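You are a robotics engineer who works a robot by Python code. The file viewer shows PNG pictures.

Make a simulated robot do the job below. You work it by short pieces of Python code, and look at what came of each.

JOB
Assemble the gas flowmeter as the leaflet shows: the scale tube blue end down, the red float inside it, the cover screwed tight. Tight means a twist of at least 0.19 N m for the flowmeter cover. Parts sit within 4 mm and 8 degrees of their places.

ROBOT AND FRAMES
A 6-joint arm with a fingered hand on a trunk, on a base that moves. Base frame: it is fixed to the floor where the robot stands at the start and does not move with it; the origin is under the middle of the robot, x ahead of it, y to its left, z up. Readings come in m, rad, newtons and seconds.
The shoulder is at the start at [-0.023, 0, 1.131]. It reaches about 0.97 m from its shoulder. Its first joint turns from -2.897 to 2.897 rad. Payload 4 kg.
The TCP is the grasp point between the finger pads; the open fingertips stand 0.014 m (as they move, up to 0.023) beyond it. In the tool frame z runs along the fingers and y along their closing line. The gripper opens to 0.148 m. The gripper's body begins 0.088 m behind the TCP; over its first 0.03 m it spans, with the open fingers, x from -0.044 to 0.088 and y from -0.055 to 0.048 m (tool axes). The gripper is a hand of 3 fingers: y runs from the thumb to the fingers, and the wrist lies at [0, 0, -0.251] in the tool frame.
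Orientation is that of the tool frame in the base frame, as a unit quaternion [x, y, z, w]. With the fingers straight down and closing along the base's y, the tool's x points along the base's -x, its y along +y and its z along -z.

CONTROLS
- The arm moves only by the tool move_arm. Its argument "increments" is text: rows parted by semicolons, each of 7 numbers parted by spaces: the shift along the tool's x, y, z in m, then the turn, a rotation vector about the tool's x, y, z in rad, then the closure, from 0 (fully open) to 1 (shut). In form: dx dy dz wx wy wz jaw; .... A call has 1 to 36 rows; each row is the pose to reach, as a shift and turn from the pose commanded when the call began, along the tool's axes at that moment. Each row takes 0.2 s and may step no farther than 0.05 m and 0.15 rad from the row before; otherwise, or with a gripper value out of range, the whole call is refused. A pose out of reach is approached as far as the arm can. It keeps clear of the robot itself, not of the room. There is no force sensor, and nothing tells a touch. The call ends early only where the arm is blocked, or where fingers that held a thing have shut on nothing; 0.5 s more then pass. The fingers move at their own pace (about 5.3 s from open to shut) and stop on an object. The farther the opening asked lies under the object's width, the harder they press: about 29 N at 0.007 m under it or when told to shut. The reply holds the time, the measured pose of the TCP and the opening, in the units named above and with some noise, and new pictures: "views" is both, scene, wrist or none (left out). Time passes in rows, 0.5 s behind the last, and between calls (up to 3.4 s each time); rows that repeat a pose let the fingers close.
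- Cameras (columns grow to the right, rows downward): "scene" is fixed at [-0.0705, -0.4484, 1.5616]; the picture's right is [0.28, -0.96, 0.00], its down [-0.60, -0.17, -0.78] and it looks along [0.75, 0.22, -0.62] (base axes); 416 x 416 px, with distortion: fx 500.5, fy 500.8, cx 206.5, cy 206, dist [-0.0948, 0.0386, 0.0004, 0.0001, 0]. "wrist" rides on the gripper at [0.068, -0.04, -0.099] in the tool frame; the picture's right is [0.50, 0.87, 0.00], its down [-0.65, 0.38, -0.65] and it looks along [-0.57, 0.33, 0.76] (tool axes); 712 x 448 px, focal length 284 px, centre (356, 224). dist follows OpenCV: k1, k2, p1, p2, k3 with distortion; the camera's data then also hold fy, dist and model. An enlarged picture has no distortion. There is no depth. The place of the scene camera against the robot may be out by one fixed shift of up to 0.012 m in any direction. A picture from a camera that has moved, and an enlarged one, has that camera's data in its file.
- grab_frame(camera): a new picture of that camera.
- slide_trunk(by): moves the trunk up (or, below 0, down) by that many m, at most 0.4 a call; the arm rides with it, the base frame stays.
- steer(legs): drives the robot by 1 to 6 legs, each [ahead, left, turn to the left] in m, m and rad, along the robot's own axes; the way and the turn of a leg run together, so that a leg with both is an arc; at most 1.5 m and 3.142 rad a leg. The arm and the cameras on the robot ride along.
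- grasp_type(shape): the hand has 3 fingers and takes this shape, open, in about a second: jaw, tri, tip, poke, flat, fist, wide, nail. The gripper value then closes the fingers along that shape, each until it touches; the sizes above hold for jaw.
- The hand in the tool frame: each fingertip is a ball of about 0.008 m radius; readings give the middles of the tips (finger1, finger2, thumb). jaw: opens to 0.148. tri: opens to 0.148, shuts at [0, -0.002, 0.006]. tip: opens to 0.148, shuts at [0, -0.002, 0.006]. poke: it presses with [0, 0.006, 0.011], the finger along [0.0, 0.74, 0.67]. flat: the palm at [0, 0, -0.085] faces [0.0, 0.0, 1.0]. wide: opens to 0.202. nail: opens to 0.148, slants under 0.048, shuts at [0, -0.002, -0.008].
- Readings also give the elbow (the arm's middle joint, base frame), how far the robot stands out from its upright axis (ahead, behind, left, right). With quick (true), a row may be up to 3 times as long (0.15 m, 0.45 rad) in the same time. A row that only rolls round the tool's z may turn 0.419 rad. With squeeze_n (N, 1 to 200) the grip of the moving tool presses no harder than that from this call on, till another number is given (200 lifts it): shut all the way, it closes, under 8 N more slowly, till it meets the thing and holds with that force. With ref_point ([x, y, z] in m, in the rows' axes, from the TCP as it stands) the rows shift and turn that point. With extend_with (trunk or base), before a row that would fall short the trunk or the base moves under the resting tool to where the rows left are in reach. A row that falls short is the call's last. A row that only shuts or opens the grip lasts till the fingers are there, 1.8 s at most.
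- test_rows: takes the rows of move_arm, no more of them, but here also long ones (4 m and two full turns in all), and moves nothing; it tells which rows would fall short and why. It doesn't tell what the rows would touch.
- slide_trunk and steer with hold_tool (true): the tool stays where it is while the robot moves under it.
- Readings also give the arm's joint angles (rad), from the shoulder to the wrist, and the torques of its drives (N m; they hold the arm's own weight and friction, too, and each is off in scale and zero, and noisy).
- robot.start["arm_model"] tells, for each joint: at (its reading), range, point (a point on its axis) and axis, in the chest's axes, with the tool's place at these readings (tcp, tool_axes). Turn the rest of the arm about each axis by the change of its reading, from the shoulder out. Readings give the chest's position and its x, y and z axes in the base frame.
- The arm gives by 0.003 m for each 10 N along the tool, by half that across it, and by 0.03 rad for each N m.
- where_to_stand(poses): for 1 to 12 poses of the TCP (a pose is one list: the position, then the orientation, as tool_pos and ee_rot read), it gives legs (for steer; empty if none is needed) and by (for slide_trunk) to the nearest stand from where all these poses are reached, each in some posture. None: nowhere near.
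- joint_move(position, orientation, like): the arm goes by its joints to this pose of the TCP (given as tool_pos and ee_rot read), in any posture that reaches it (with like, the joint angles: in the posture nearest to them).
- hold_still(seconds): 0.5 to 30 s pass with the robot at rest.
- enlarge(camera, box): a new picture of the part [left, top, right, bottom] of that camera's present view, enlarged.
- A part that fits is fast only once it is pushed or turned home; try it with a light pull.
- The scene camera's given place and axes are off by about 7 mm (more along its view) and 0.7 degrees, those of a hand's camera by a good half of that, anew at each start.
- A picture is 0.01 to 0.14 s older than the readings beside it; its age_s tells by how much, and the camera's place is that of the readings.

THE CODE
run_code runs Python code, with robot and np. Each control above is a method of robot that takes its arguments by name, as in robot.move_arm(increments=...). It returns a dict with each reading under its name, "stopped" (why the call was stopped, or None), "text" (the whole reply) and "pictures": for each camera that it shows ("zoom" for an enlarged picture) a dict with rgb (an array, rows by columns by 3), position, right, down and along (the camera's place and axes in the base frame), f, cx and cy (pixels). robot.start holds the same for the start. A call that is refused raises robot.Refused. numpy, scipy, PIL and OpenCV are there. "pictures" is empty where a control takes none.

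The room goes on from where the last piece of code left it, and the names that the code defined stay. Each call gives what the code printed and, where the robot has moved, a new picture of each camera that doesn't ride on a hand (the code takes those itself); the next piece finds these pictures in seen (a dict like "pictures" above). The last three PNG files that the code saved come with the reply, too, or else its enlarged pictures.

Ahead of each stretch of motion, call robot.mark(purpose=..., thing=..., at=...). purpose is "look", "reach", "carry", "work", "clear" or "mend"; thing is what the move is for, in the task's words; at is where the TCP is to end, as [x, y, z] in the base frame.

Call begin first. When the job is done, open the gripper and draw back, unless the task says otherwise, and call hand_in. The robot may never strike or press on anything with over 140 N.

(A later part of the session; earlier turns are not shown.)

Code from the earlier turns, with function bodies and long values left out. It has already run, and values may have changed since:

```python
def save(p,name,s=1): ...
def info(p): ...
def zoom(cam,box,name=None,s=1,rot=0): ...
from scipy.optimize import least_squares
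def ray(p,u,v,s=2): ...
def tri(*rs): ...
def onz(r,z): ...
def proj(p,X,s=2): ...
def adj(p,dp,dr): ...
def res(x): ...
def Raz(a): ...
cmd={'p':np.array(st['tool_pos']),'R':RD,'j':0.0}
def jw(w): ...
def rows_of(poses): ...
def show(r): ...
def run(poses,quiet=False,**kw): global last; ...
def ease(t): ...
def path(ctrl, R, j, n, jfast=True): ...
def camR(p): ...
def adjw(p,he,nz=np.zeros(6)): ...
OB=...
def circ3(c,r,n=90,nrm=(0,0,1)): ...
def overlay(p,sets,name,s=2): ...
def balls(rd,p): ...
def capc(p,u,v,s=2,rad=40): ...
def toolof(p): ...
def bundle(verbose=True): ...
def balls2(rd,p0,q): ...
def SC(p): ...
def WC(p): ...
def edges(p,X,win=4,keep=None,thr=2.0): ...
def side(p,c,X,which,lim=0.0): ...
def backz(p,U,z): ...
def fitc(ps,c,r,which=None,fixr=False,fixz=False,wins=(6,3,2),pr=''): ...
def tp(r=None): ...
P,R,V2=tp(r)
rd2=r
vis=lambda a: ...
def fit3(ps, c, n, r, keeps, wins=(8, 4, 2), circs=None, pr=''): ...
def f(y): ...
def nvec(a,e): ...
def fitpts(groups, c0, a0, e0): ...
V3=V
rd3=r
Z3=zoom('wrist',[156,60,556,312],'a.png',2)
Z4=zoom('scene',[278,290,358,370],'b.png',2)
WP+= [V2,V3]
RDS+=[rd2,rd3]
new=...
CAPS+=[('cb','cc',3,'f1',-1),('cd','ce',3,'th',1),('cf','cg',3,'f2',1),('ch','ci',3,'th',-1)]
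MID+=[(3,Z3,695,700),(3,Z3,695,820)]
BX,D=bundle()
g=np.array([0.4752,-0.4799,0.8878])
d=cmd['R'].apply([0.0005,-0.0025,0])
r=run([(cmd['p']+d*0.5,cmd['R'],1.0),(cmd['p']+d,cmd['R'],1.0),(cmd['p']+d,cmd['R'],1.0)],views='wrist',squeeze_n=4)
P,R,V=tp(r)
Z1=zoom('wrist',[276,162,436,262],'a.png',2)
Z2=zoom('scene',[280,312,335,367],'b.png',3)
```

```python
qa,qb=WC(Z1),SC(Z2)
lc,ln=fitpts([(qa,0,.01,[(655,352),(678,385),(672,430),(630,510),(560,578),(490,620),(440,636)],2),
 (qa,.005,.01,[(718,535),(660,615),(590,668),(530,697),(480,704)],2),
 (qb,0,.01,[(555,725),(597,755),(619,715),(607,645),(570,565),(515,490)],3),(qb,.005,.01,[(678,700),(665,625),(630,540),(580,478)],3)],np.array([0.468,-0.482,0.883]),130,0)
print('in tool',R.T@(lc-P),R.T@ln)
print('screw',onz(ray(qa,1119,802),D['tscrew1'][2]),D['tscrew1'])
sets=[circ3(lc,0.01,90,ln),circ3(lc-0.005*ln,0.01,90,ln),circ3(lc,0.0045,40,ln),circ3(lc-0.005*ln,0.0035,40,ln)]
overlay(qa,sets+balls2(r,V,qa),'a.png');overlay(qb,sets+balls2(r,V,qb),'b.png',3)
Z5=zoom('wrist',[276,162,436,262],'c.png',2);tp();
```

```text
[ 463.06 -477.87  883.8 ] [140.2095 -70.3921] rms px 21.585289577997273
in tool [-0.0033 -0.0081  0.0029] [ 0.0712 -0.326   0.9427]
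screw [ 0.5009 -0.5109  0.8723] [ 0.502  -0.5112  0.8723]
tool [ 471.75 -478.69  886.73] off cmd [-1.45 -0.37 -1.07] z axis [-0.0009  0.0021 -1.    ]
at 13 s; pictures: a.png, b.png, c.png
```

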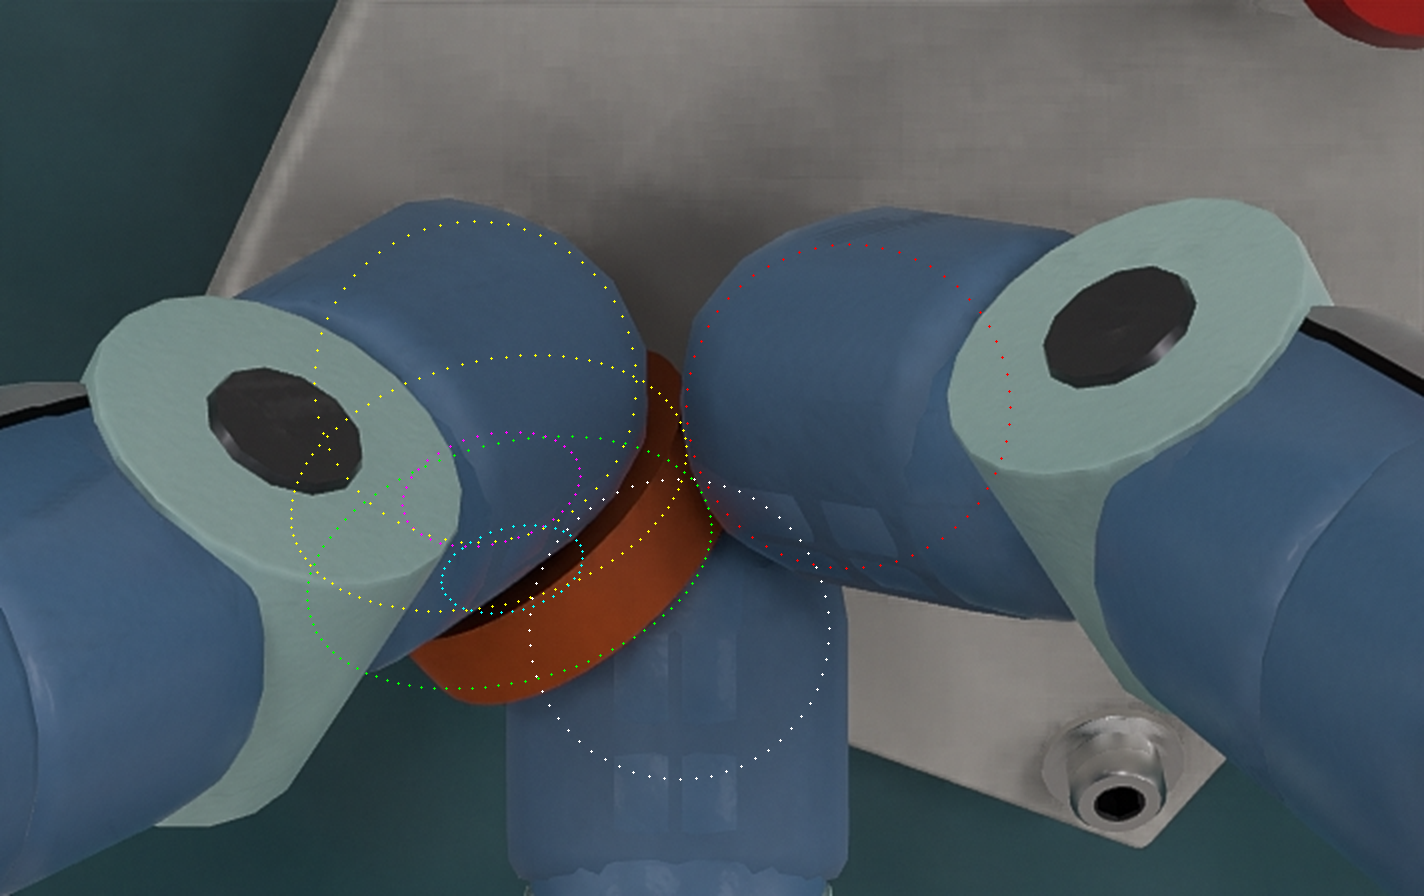

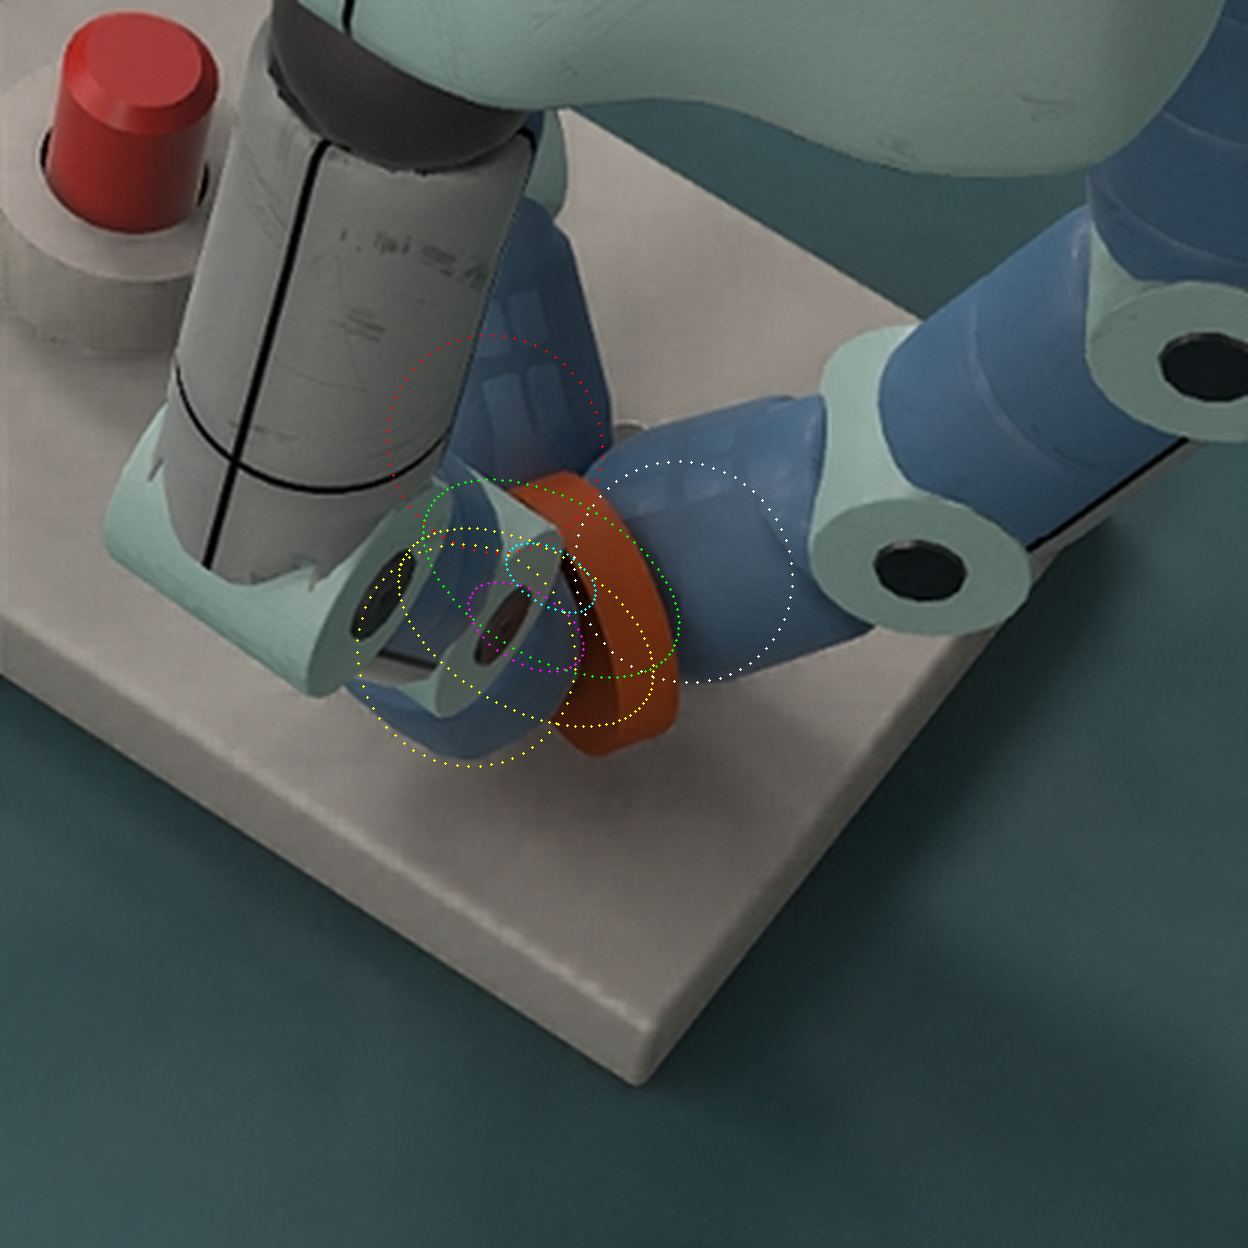

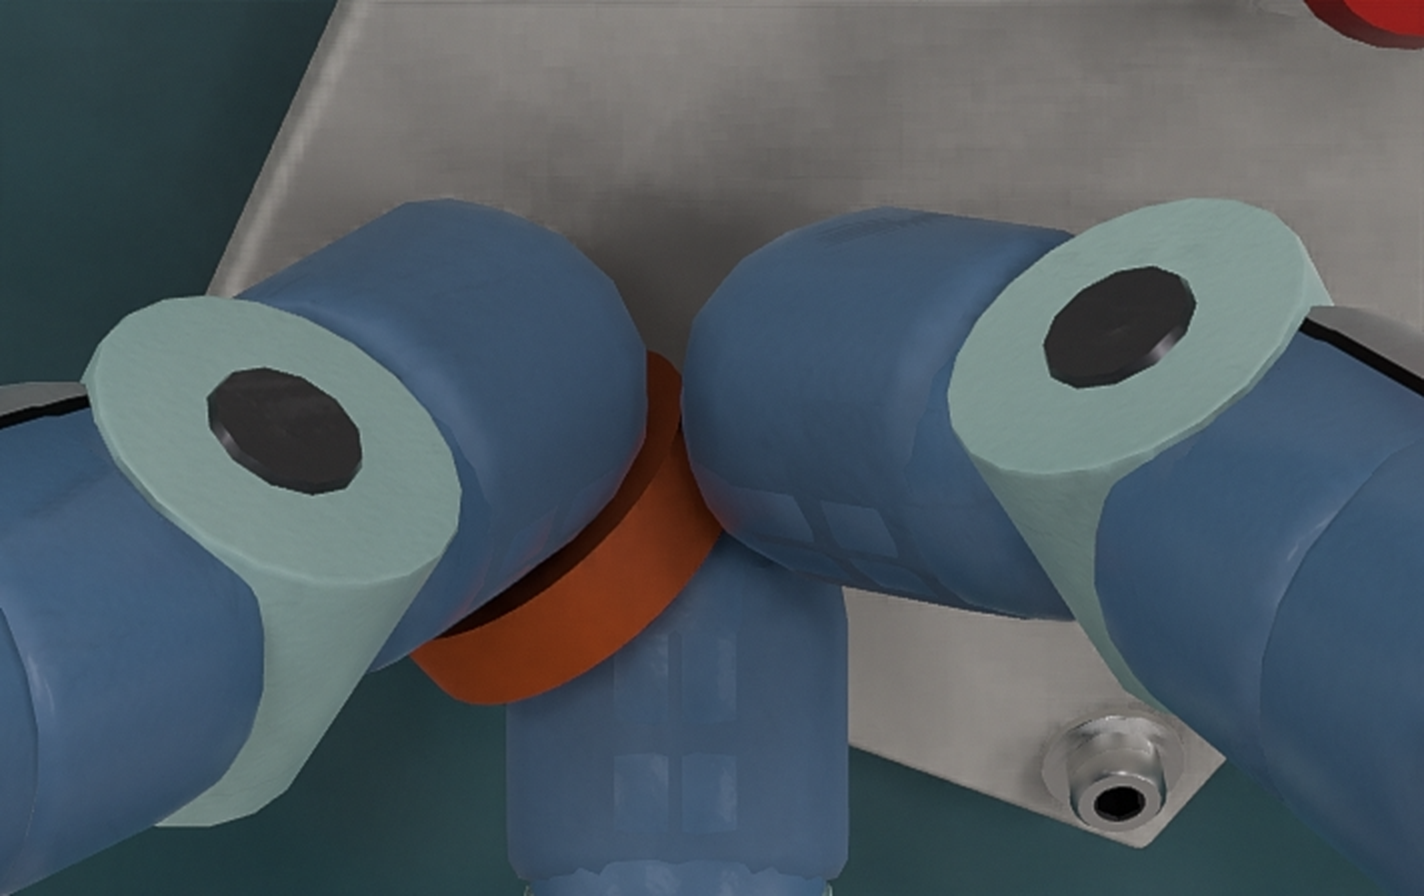

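```python
def fitpts(groups,c0,a0,e0,tries=12):
    t=np.linspace(0,2*np.pi,240,endpoint=False)
    def f(y):
        n=nvec(y[3],y[4]);a=np.cross(n,[0,0,1.]) if abs(n[2])<0.9 else np.cross(n,[1.,0,0]);a/=np.linalg.norm(a);b=np.cross(n,a);o=[]
        for q,dz,rr,pp,s in groups:
            U=proj(q,y[:3]-dz*n+rr*(np.outer(np.cos(t),a)+np.outer(np.sin(t),b)),s);T=np.roll(U,-1,0)-U
            for u in pp:
                k=np.clip(((u-U)*T).sum(1)/(T*T).sum(1),0,1);o.append(np.linalg.norm(U+k[:,None]*T-u,axis=1).min())
        return np.array(o)
    rg=np.random.default_rng(0);best=None
    for i in range(tries):
        x0=np.r_[c0,np.radians(a0),np.radians(e0)]+rg.normal(size=5)*[.0015,.0015,.0015,.1,.1]*(i>0)
        s=least_squares(lambda d:f(x0+d),np.zeros(5),x_scale=[.001]*3+[.1]*2,max_nfev=60)
        if best is None or s.cost<best[0]:best=(s.cost,x0+s.x,s.fun)
    x=best[1];print(np.round(x[:3]*1000,2),np.degrees(x[3:]),'rms px',np.sqrt(np.mean(best[2]**2)));return x[:3],nvec(*x[3:])
lc,ln=fitpts([(qa,0,.01,[(655,352),(678,385),(672,430),(630,510),(560,578),(490,620),(440,636)],2),
 (qa,.005,.01,[(718,535),(660,615),(590,668),(530,697),(480,704)],2),
 (qb,0,.01,[(555,725),(597,755),(619,715),(607,645),(570,565),(515,490)],3),(qb,.005,.01,[(678,700),(665,625),(630,540),(580,478)],3)],np.array([0.466,-0.480,0.883]),130,0)
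print('in tool',R.T@(lc-P),R.T@ln)
sets=[circ3(lc,0.01,90,ln),circ3(lc-0.005*ln,0.01,90,ln),circ3(lc,0.0045,40,ln),circ3(lc-0.005*ln,0.0035,40,ln)]
overlay(qa,sets,'a.png');overlay(qb,sets,'b.png',3)
```

```text
[ 464.72 -479.27  882.14] [129.7115  -4.2844] rms px 4.677821487245265
in tool [-0.0038 -0.006   0.0046] [ 0.3895 -0.9178  0.0769]
at 13 s; pictures: a.png, b.png
```

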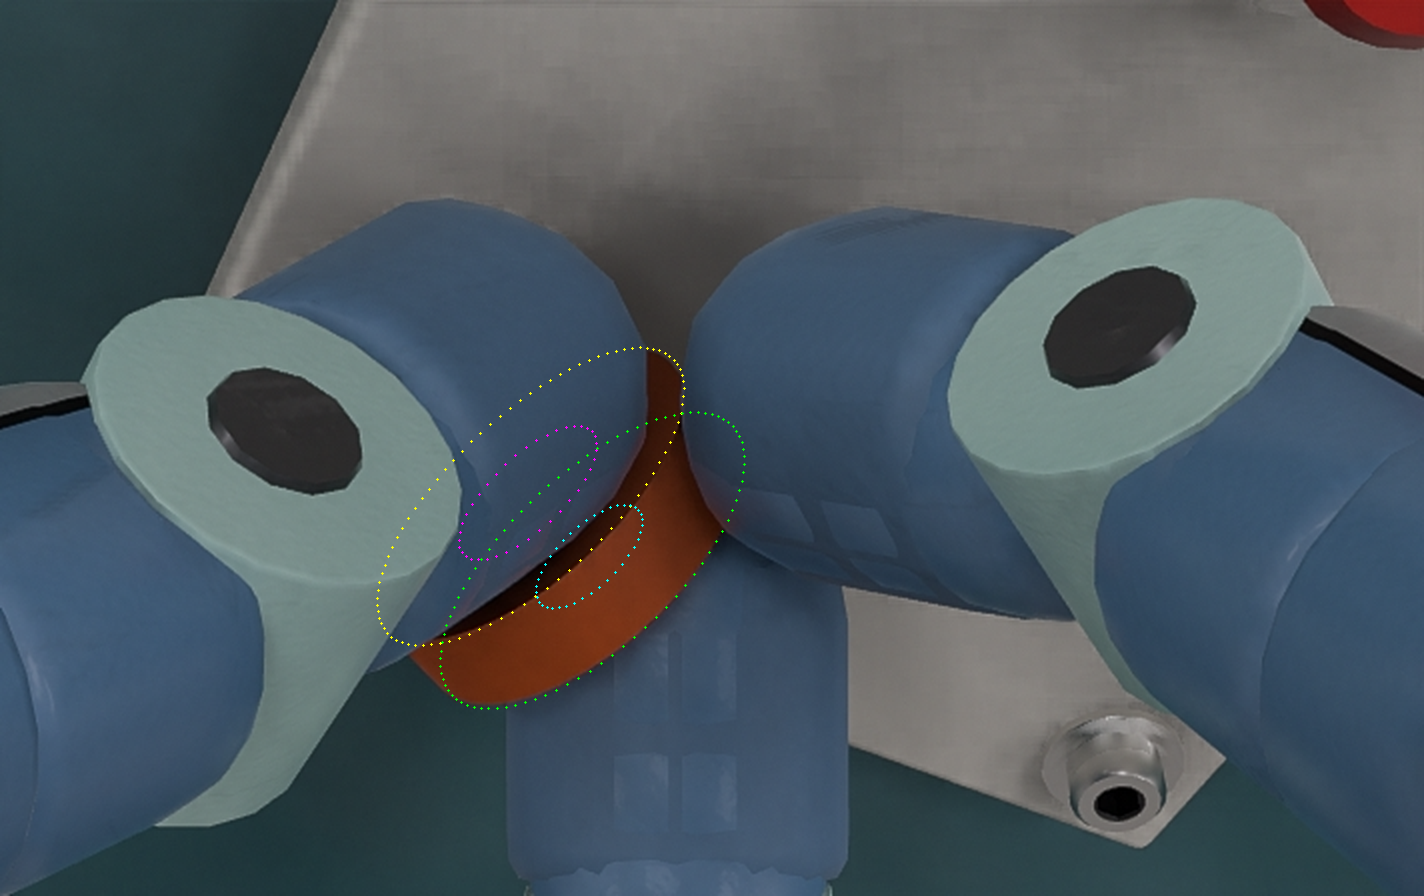

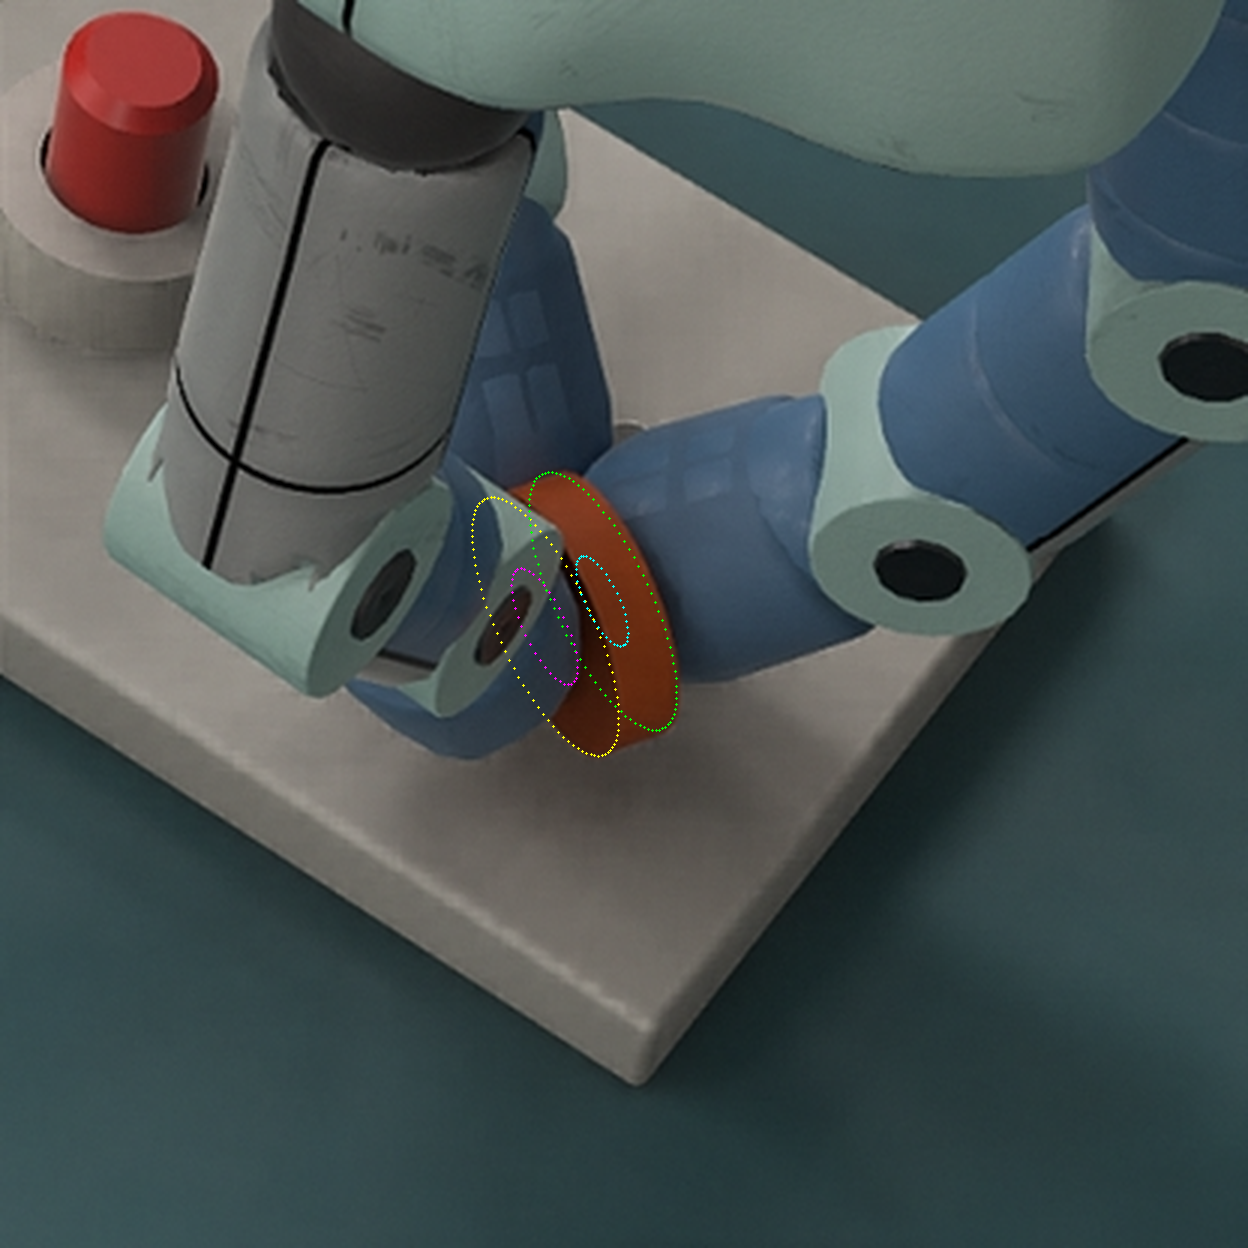

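```python
robot.mark(purpose='mend',thing='orange seal',at=[0.562,-0.519,0.878])
r=run(path([cmd['p']+[-0.001,0,0.025]],cmd['R'],1.0,5),quiet=True);print(r['grip_width'],r['stands out'])
Z5=zoom('wrist',[276,162,436,262])
def orange(p):
    a=np.asarray(p['rgb']).astype(float);return (a[...,0]>1.7*a[...,1])&(a[...,0]>2.2*a[...,2])&(a[...,0]>40)
m0,m1=orange(Z1),orange(Z5);m0[:60]=0;m1[:60]=0;iou=(m0&m1).sum()/(m0|m1).sum();print(iou)
if r['stopped'] is None and iou>0.6:
    r=robot.steer(legs=[[0.09,-0.04,0]]);show(r);last=r
P,R,V=tp();save(V,'a.png',2);Z2=zoom('scene',[230,290,350,410],'b.png',2);print(info(Z2))
Z1=zoom('wrist',[276,162,436,262],'c.png',2)
```

```text
err mm [-0.0995 -0.2805 -0.    ] rot [ 0.0007  0.0027 -0.004 ] None
0.0038 [0.528, 0.274, 0.36, 0.534]
0.7379831380707325
stopped None
clock 16.3
tool_pos [0.5632, -0.5187, 0.9123]
ee_rot [0.853, 0.521, 0.0, -0.001]
grip_width 0.0032
fingertips [[0.0079, 0.0042, 0.0061], [-0.0091, 0.0047, 0.0056], [-0.0003, -0.0107, 0.0067]]
joint angles [0.778, 1.035, 0.0, 0.827, 0.096, 1.192, -0.333]
joint torques [4.44, -28.47, -1.02, -6.57, -0.16, 0.22, -0.04]
chest position [0.0378, -0.0404, 1.1341]
robot x, y, heading [0.0879, -0.0344, 0.002]
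tool [ 562.18 -518.25  912.25] off cmd [ 89.98 -39.93  -0.55] z axis [-0.0019  0.0044 -1.    ]
{'position': array([-0.0705, -0.4484,  1.5616]), 'right': array([ 0.2751, -0.9614,  0.    ]), 'down': array([-0.5961, -0.1706, -0.7846]), 'along': array([ 0.7543,  0.2159, -0.62  ]), 'f': 1677.1, 'cx': -77.4, 'cy': -282.3, 'age_s': 0.037, 'rgb': (416, 416, 3)}
at 16 s; pictures: scene, a.png, b.png, c.png
```

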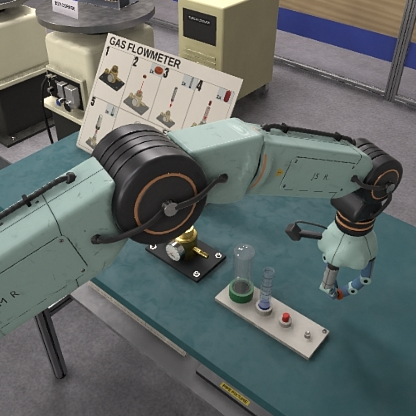

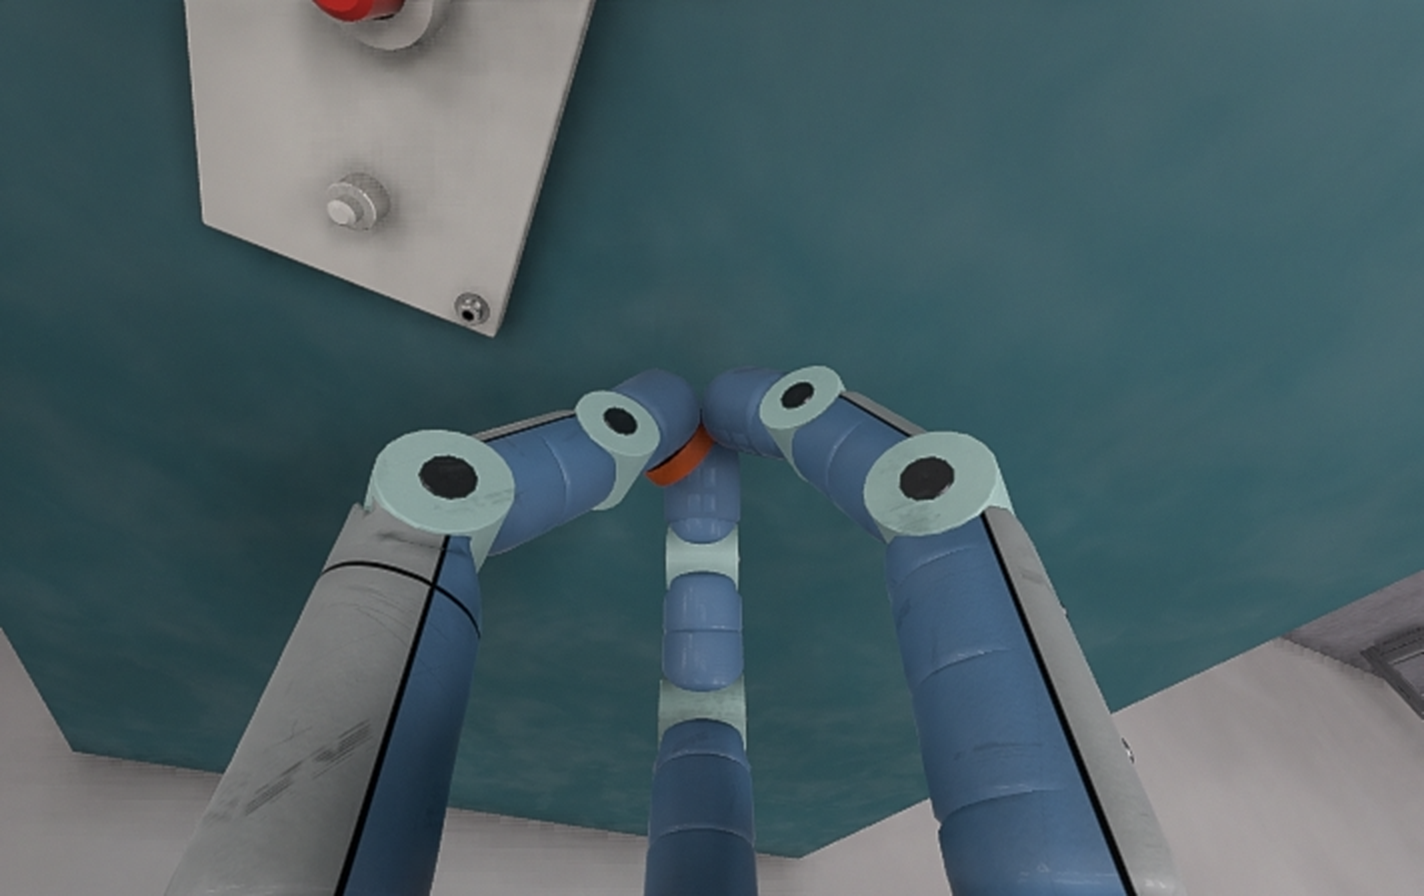

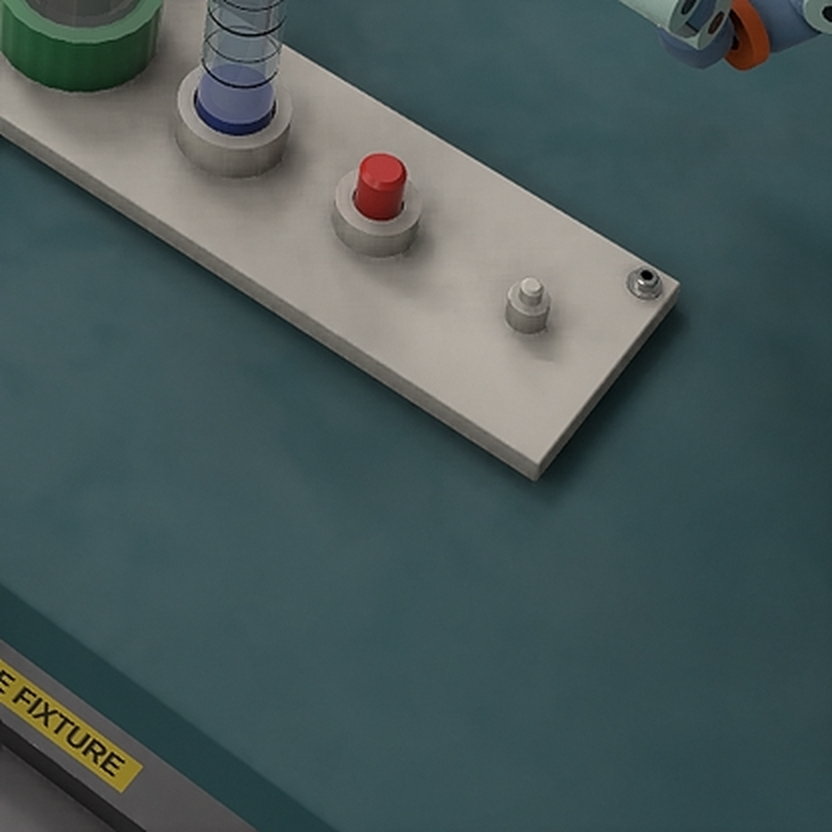

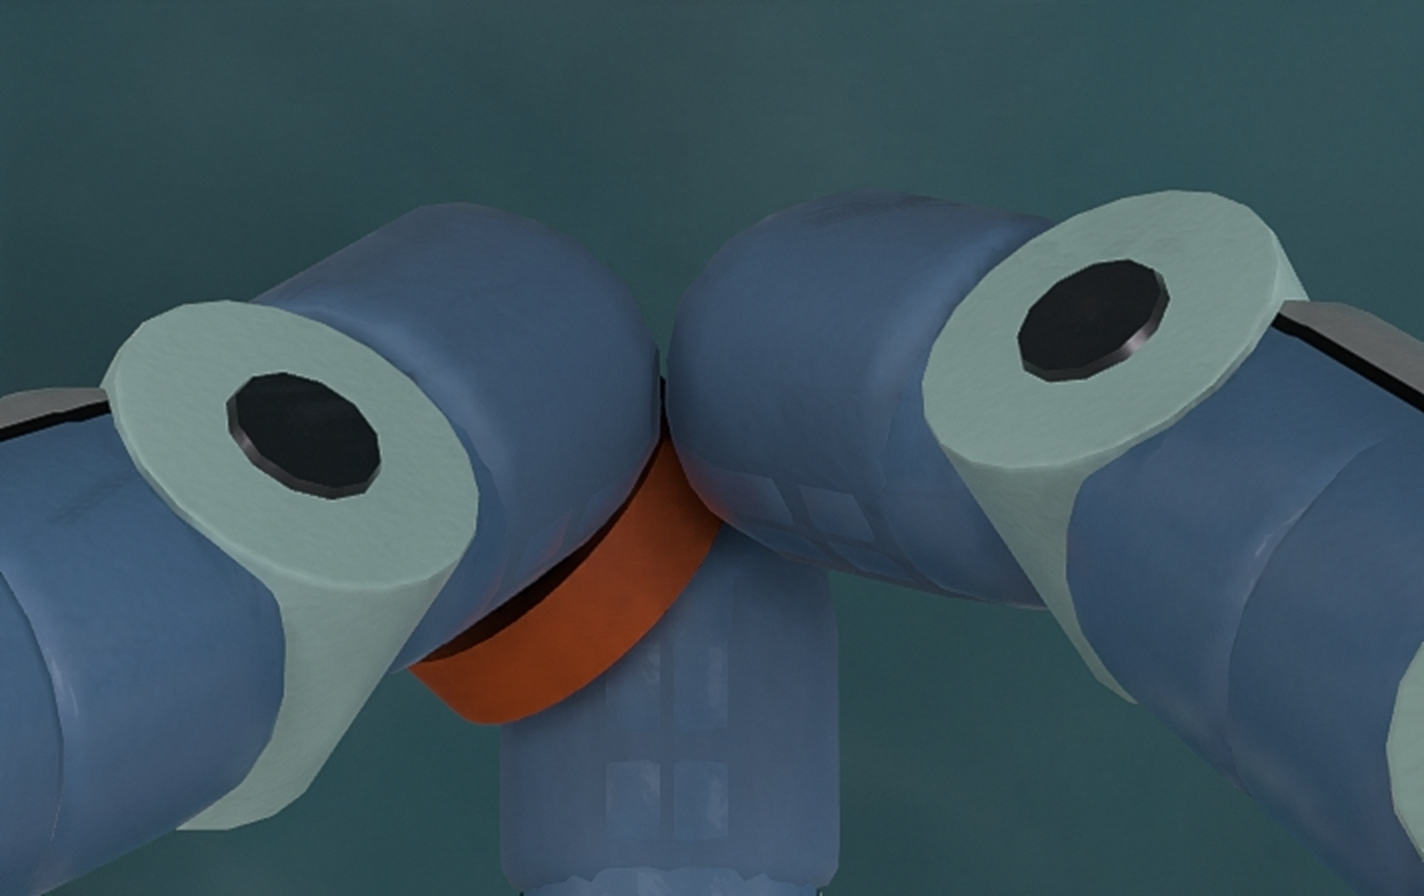

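```python
q=SC(Z2);a=onz(ray(q,537,463),0.8687);o,d=ray(q,537,481);t=((a-o)[:2]@d[:2])/(d[:2]@d[:2]);print('table z',(o+t*d)[2])
cmd['p']=cmd['p']+[0.0902,-0.0405,0]
g=np.array([*cmd['p'][:2],0.8772])
ps=path([g],cmd['R'],1.0,6)
ps+=[(g+np.array([0.0175,-0.0135,0.006])*k/6,cmd['R'],jw(0.032)) for k in range(1,7)]
r=run(ps,views='wrist');P,R,V=tp(r)
Z1=zoom('wrist',[226,130,486,294],'a.png',2);Z2=zoom('scene',[305,270,385,350],'b.png',2)
```

```text
table z 0.8617192744849885
stopped None
clock 19.0
tool_pos [0.5814, -0.533, 0.8844]
ee_rot [0.853, 0.521, -0.001, -0.002]
grip_width 0.031
fingertips [[0.021, 0.012, 0.0062], [-0.0212, 0.0119, 0.0051], [0.0002, -0.0245, 0.0054]]
joint angles [0.771, 1.196, 0.0, 0.581, 0.093, 1.278, -0.318]
joint torques [4.63, -30.34, -0.75, -6.28, -0.06, 0.09, -0.12]
chest position [0.0377, -0.0404, 1.134]
robot x, y, heading [0.0883, -0.0346, 0.002]
err mm [ 1.5005 -0.6805  1.2   ] rot [ 0.0024  0.0038 -0.0029] None
tool [ 580.82 -531.15  884.65] off cmd [0.92 1.17 1.45] z axis [-0.0019  0.0044 -1.    ]
at 19 s; pictures: scene, a.png, b.png
```

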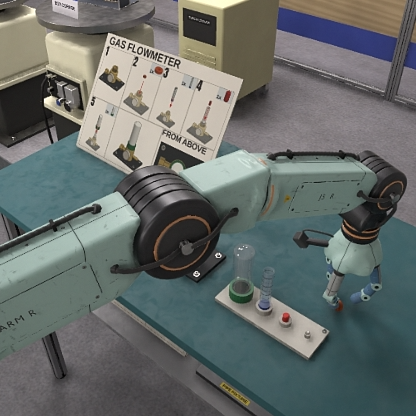

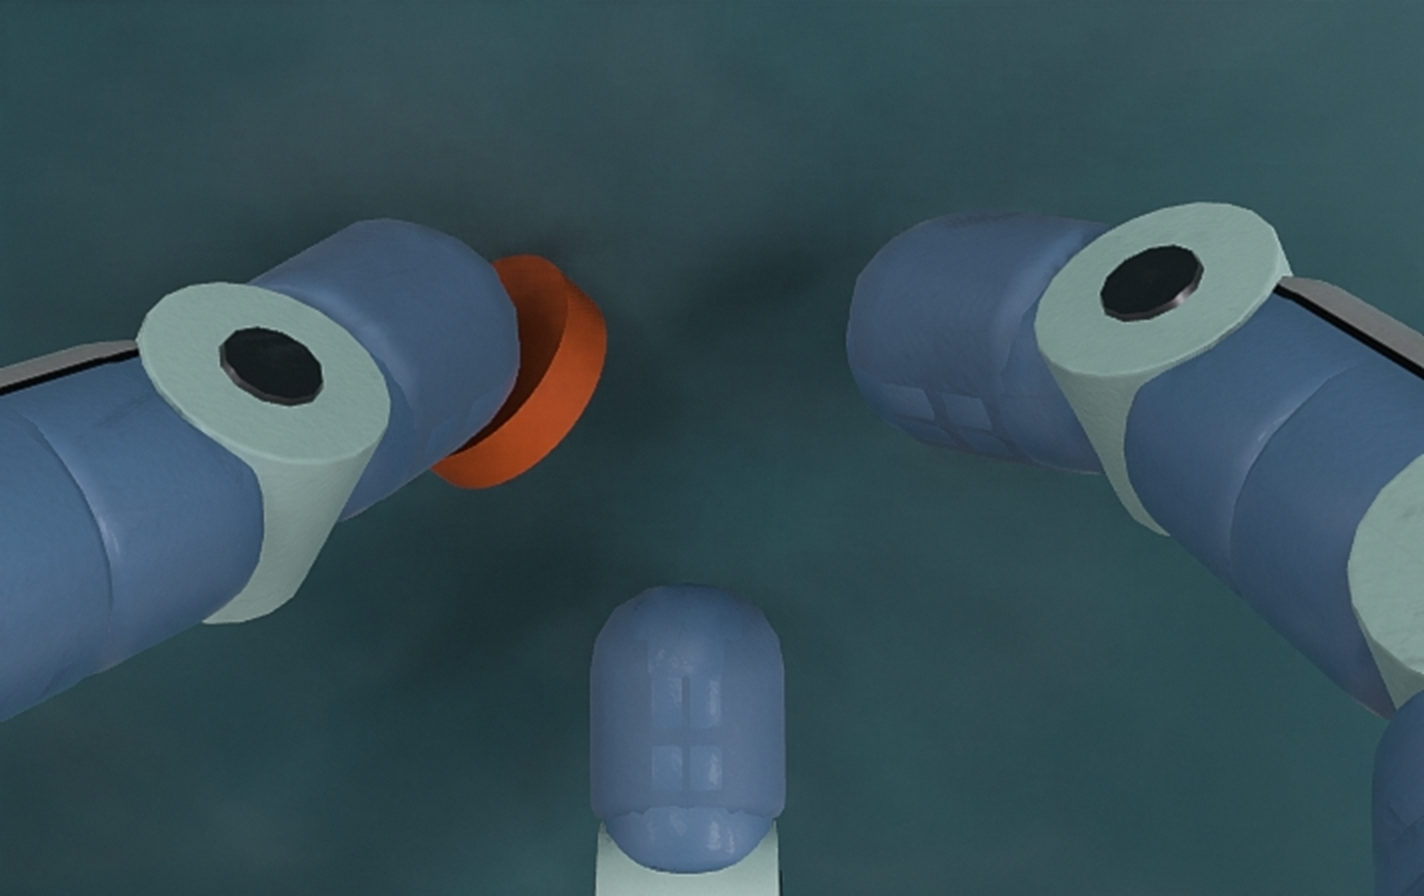

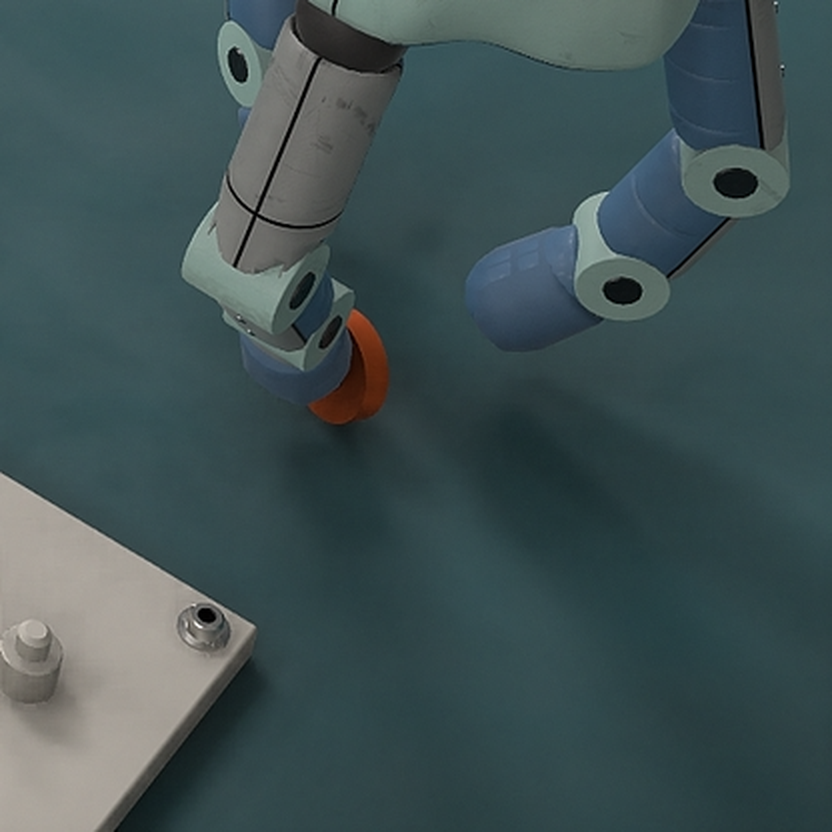

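```python
g=cmd['p'].copy()
ps=[(g+[0.0025,-0.002,0],cmd['R'],cmd['j']),(g+[0.005,-0.004,0.001],cmd['R'],cmd['j']),(g+[0.0055,-0.0045,0.005],cmd['R'],cmd['j']),(g+[0.002,-0.002,0.013],cmd['R'],cmd['j']),(g+[-0.003,0.001,0.019],cmd['R'],cmd['j']),(g+[-0.006,0.002,0.021],cmd['R'],cmd['j'])]
t=robot.test_rows(increments=rows_of(ps))['text'];print(t)
if 'would fall short' not in t:
    r=run(ps,views='wrist');P,R,V=tp(r)
    Z1=zoom('wrist',[256,110,456,236],'a.png',2);Z2=zoom('scene',[310,270,380,340],'b.png',2)
```

```text
every row is in reach
fingertips at the last pose, as now bent (base frame): [[0.595, -0.517, 0.899], [0.576, -0.554, 0.899], [0.553, -0.519, 0.899]]
stopped None
clock 20.7
tool_pos [0.575, -0.5306, 0.9049]
ee_rot [0.853, 0.521, 0.0, -0.001]
grip_width 0.0311
fingertips [[0.021, 0.012, 0.0062], [-0.0212, 0.0119, 0.0051], [0.0002, -0.0245, 0.0054]]
joint angles [0.777, 1.126, 0.0, 0.661, 0.093, 1.265, -0.326]
joint torques [4.08, -28.93, -0.9, -6.62, -0.14, 0.23, -0.01]
chest position [0.0376, -0.0403, 1.134]
robot x, y, heading [0.0883, -0.0346, 0.002]
err mm [ 1.1005 -0.2805  0.7   ] rot [ 0.0017  0.001  -0.0029] None
tool [ 575.47 -529.69  904.84] off cmd [1.57 0.63 0.64] z axis [-0.0004  0.002  -1.    ]
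at 21 s; pictures: scene, a.png, b.png
```

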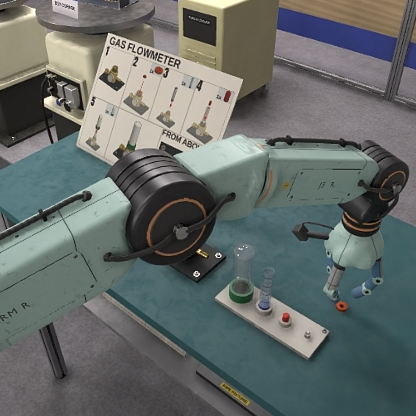

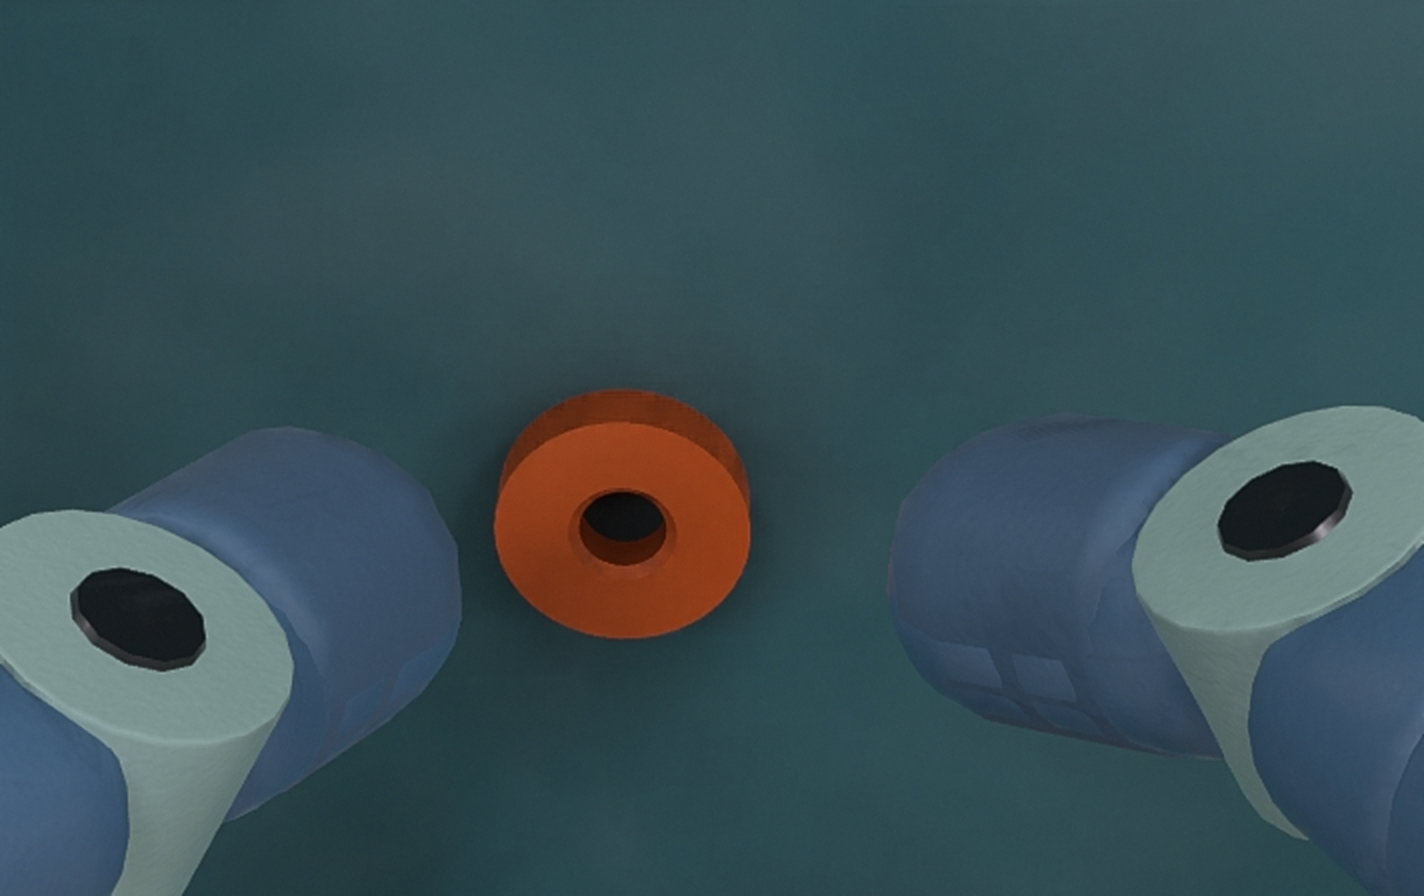

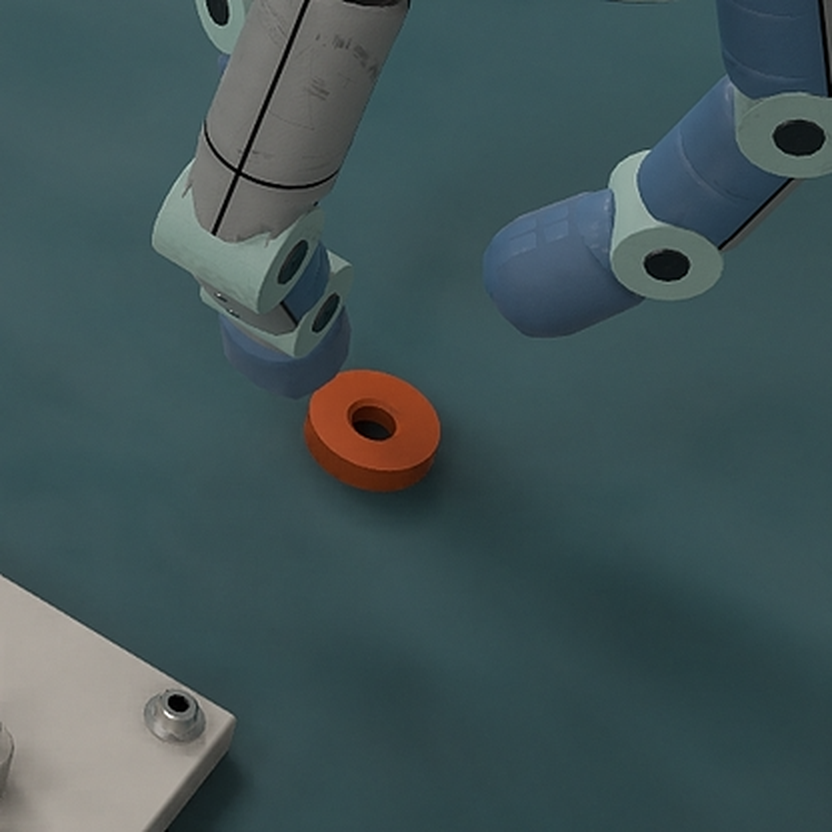

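```python
c0=tri(ray(WC(Z1),622,530),ray(SC(Z2),374,421));print(c0)
sealc,_=fitc([WC(Z1),SC(Z2)],c0[0],0.01,fixr=True,pr='seal')
fitc([WC(Z1)],c0[0],0.01,fixr=True,pr='seal wrist only')
robot.mark(purpose='mend',thing='orange seal',at=[float(sealc[0]),float(sealc[1]),0.868])
r=robot.grasp_type(shape='nail');show(r);cmd['j']=0.0
g=np.array([sealc[0]-0.0015,sealc[1]-0.0003,0.888])
r=run(path([g],cmd['R'],jw(0.032),6)+[(g,cmd['R'],jw(0.032))]*2,views='wrist',squeeze_n=200);P,R,V=tp(r)
Z1=zoom('wrist',[226,130,486,294],'a.png',2);Z2=zoom('scene',[315,270,385,340],'b.png',3)
```

```text
(array([ 0.5712, -0.5363,  0.8644]), [0.0001, 0.0001])
seal c [ 571.14 -536.4   864.79] dia 20.00 med res 0.043 [118, 114]
seal wrist only c [ 571.21 -535.89  865.61] dia 20.00 med res 0.014 [118]
stopped None
clock 21.6
tool_pos [0.5751, -0.5305, 0.9047]
ee_rot [0.853, 0.521, 0.0, -0.001]
grip_width 0.1394
fingertips [[0.0704, 0.0396, 0.0076], [-0.0704, 0.0402, 0.007], [0.0002, -0.0809, 0.0061]]
joint angles [0.777, 1.127, 0.0, 0.66, 0.093, 1.267, -0.325]
joint torques [4.39, -29.59, -0.91, -6.53, -0.11, 0.18, -0.07]
chest position [0.0376, -0.0403, 1.134]
robot x, y, heading [0.0883, -0.0346, 0.002]
stopped None
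clock 23.6
tool_pos [0.5702, -0.5376, 0.8904]
ee_rot [0.853, 0.521, 0.0, -0.001]
grip_width 0.0439
fingertips [[0.0206, 0.0117, -0.008], [-0.0217, 0.0129, -0.0077], [-0.0006, -0.0285, -0.0081]]
joint angles [0.785, 1.159, 0.0, 0.642, 0.094, 1.253, -0.337]
joint torques [4.38, -29.85, -0.89, -6.24, -0.09, 0.16, -0.08]
chest position [0.0376, -0.0403, 1.134]
robot x, y, heading [0.0883, -0.0346, 0.002]
err mm [ 0.5561 -0.904   2.4   ] rot [ 0.0017  0.001  -0.0029] None
tool [ 570.4  -537.27  889.33] off cmd [ 0.76 -0.58  1.33] z axis [-0.0011  0.0022 -1.    ]
at 24 s; pictures: scene, a.png, b.png
```

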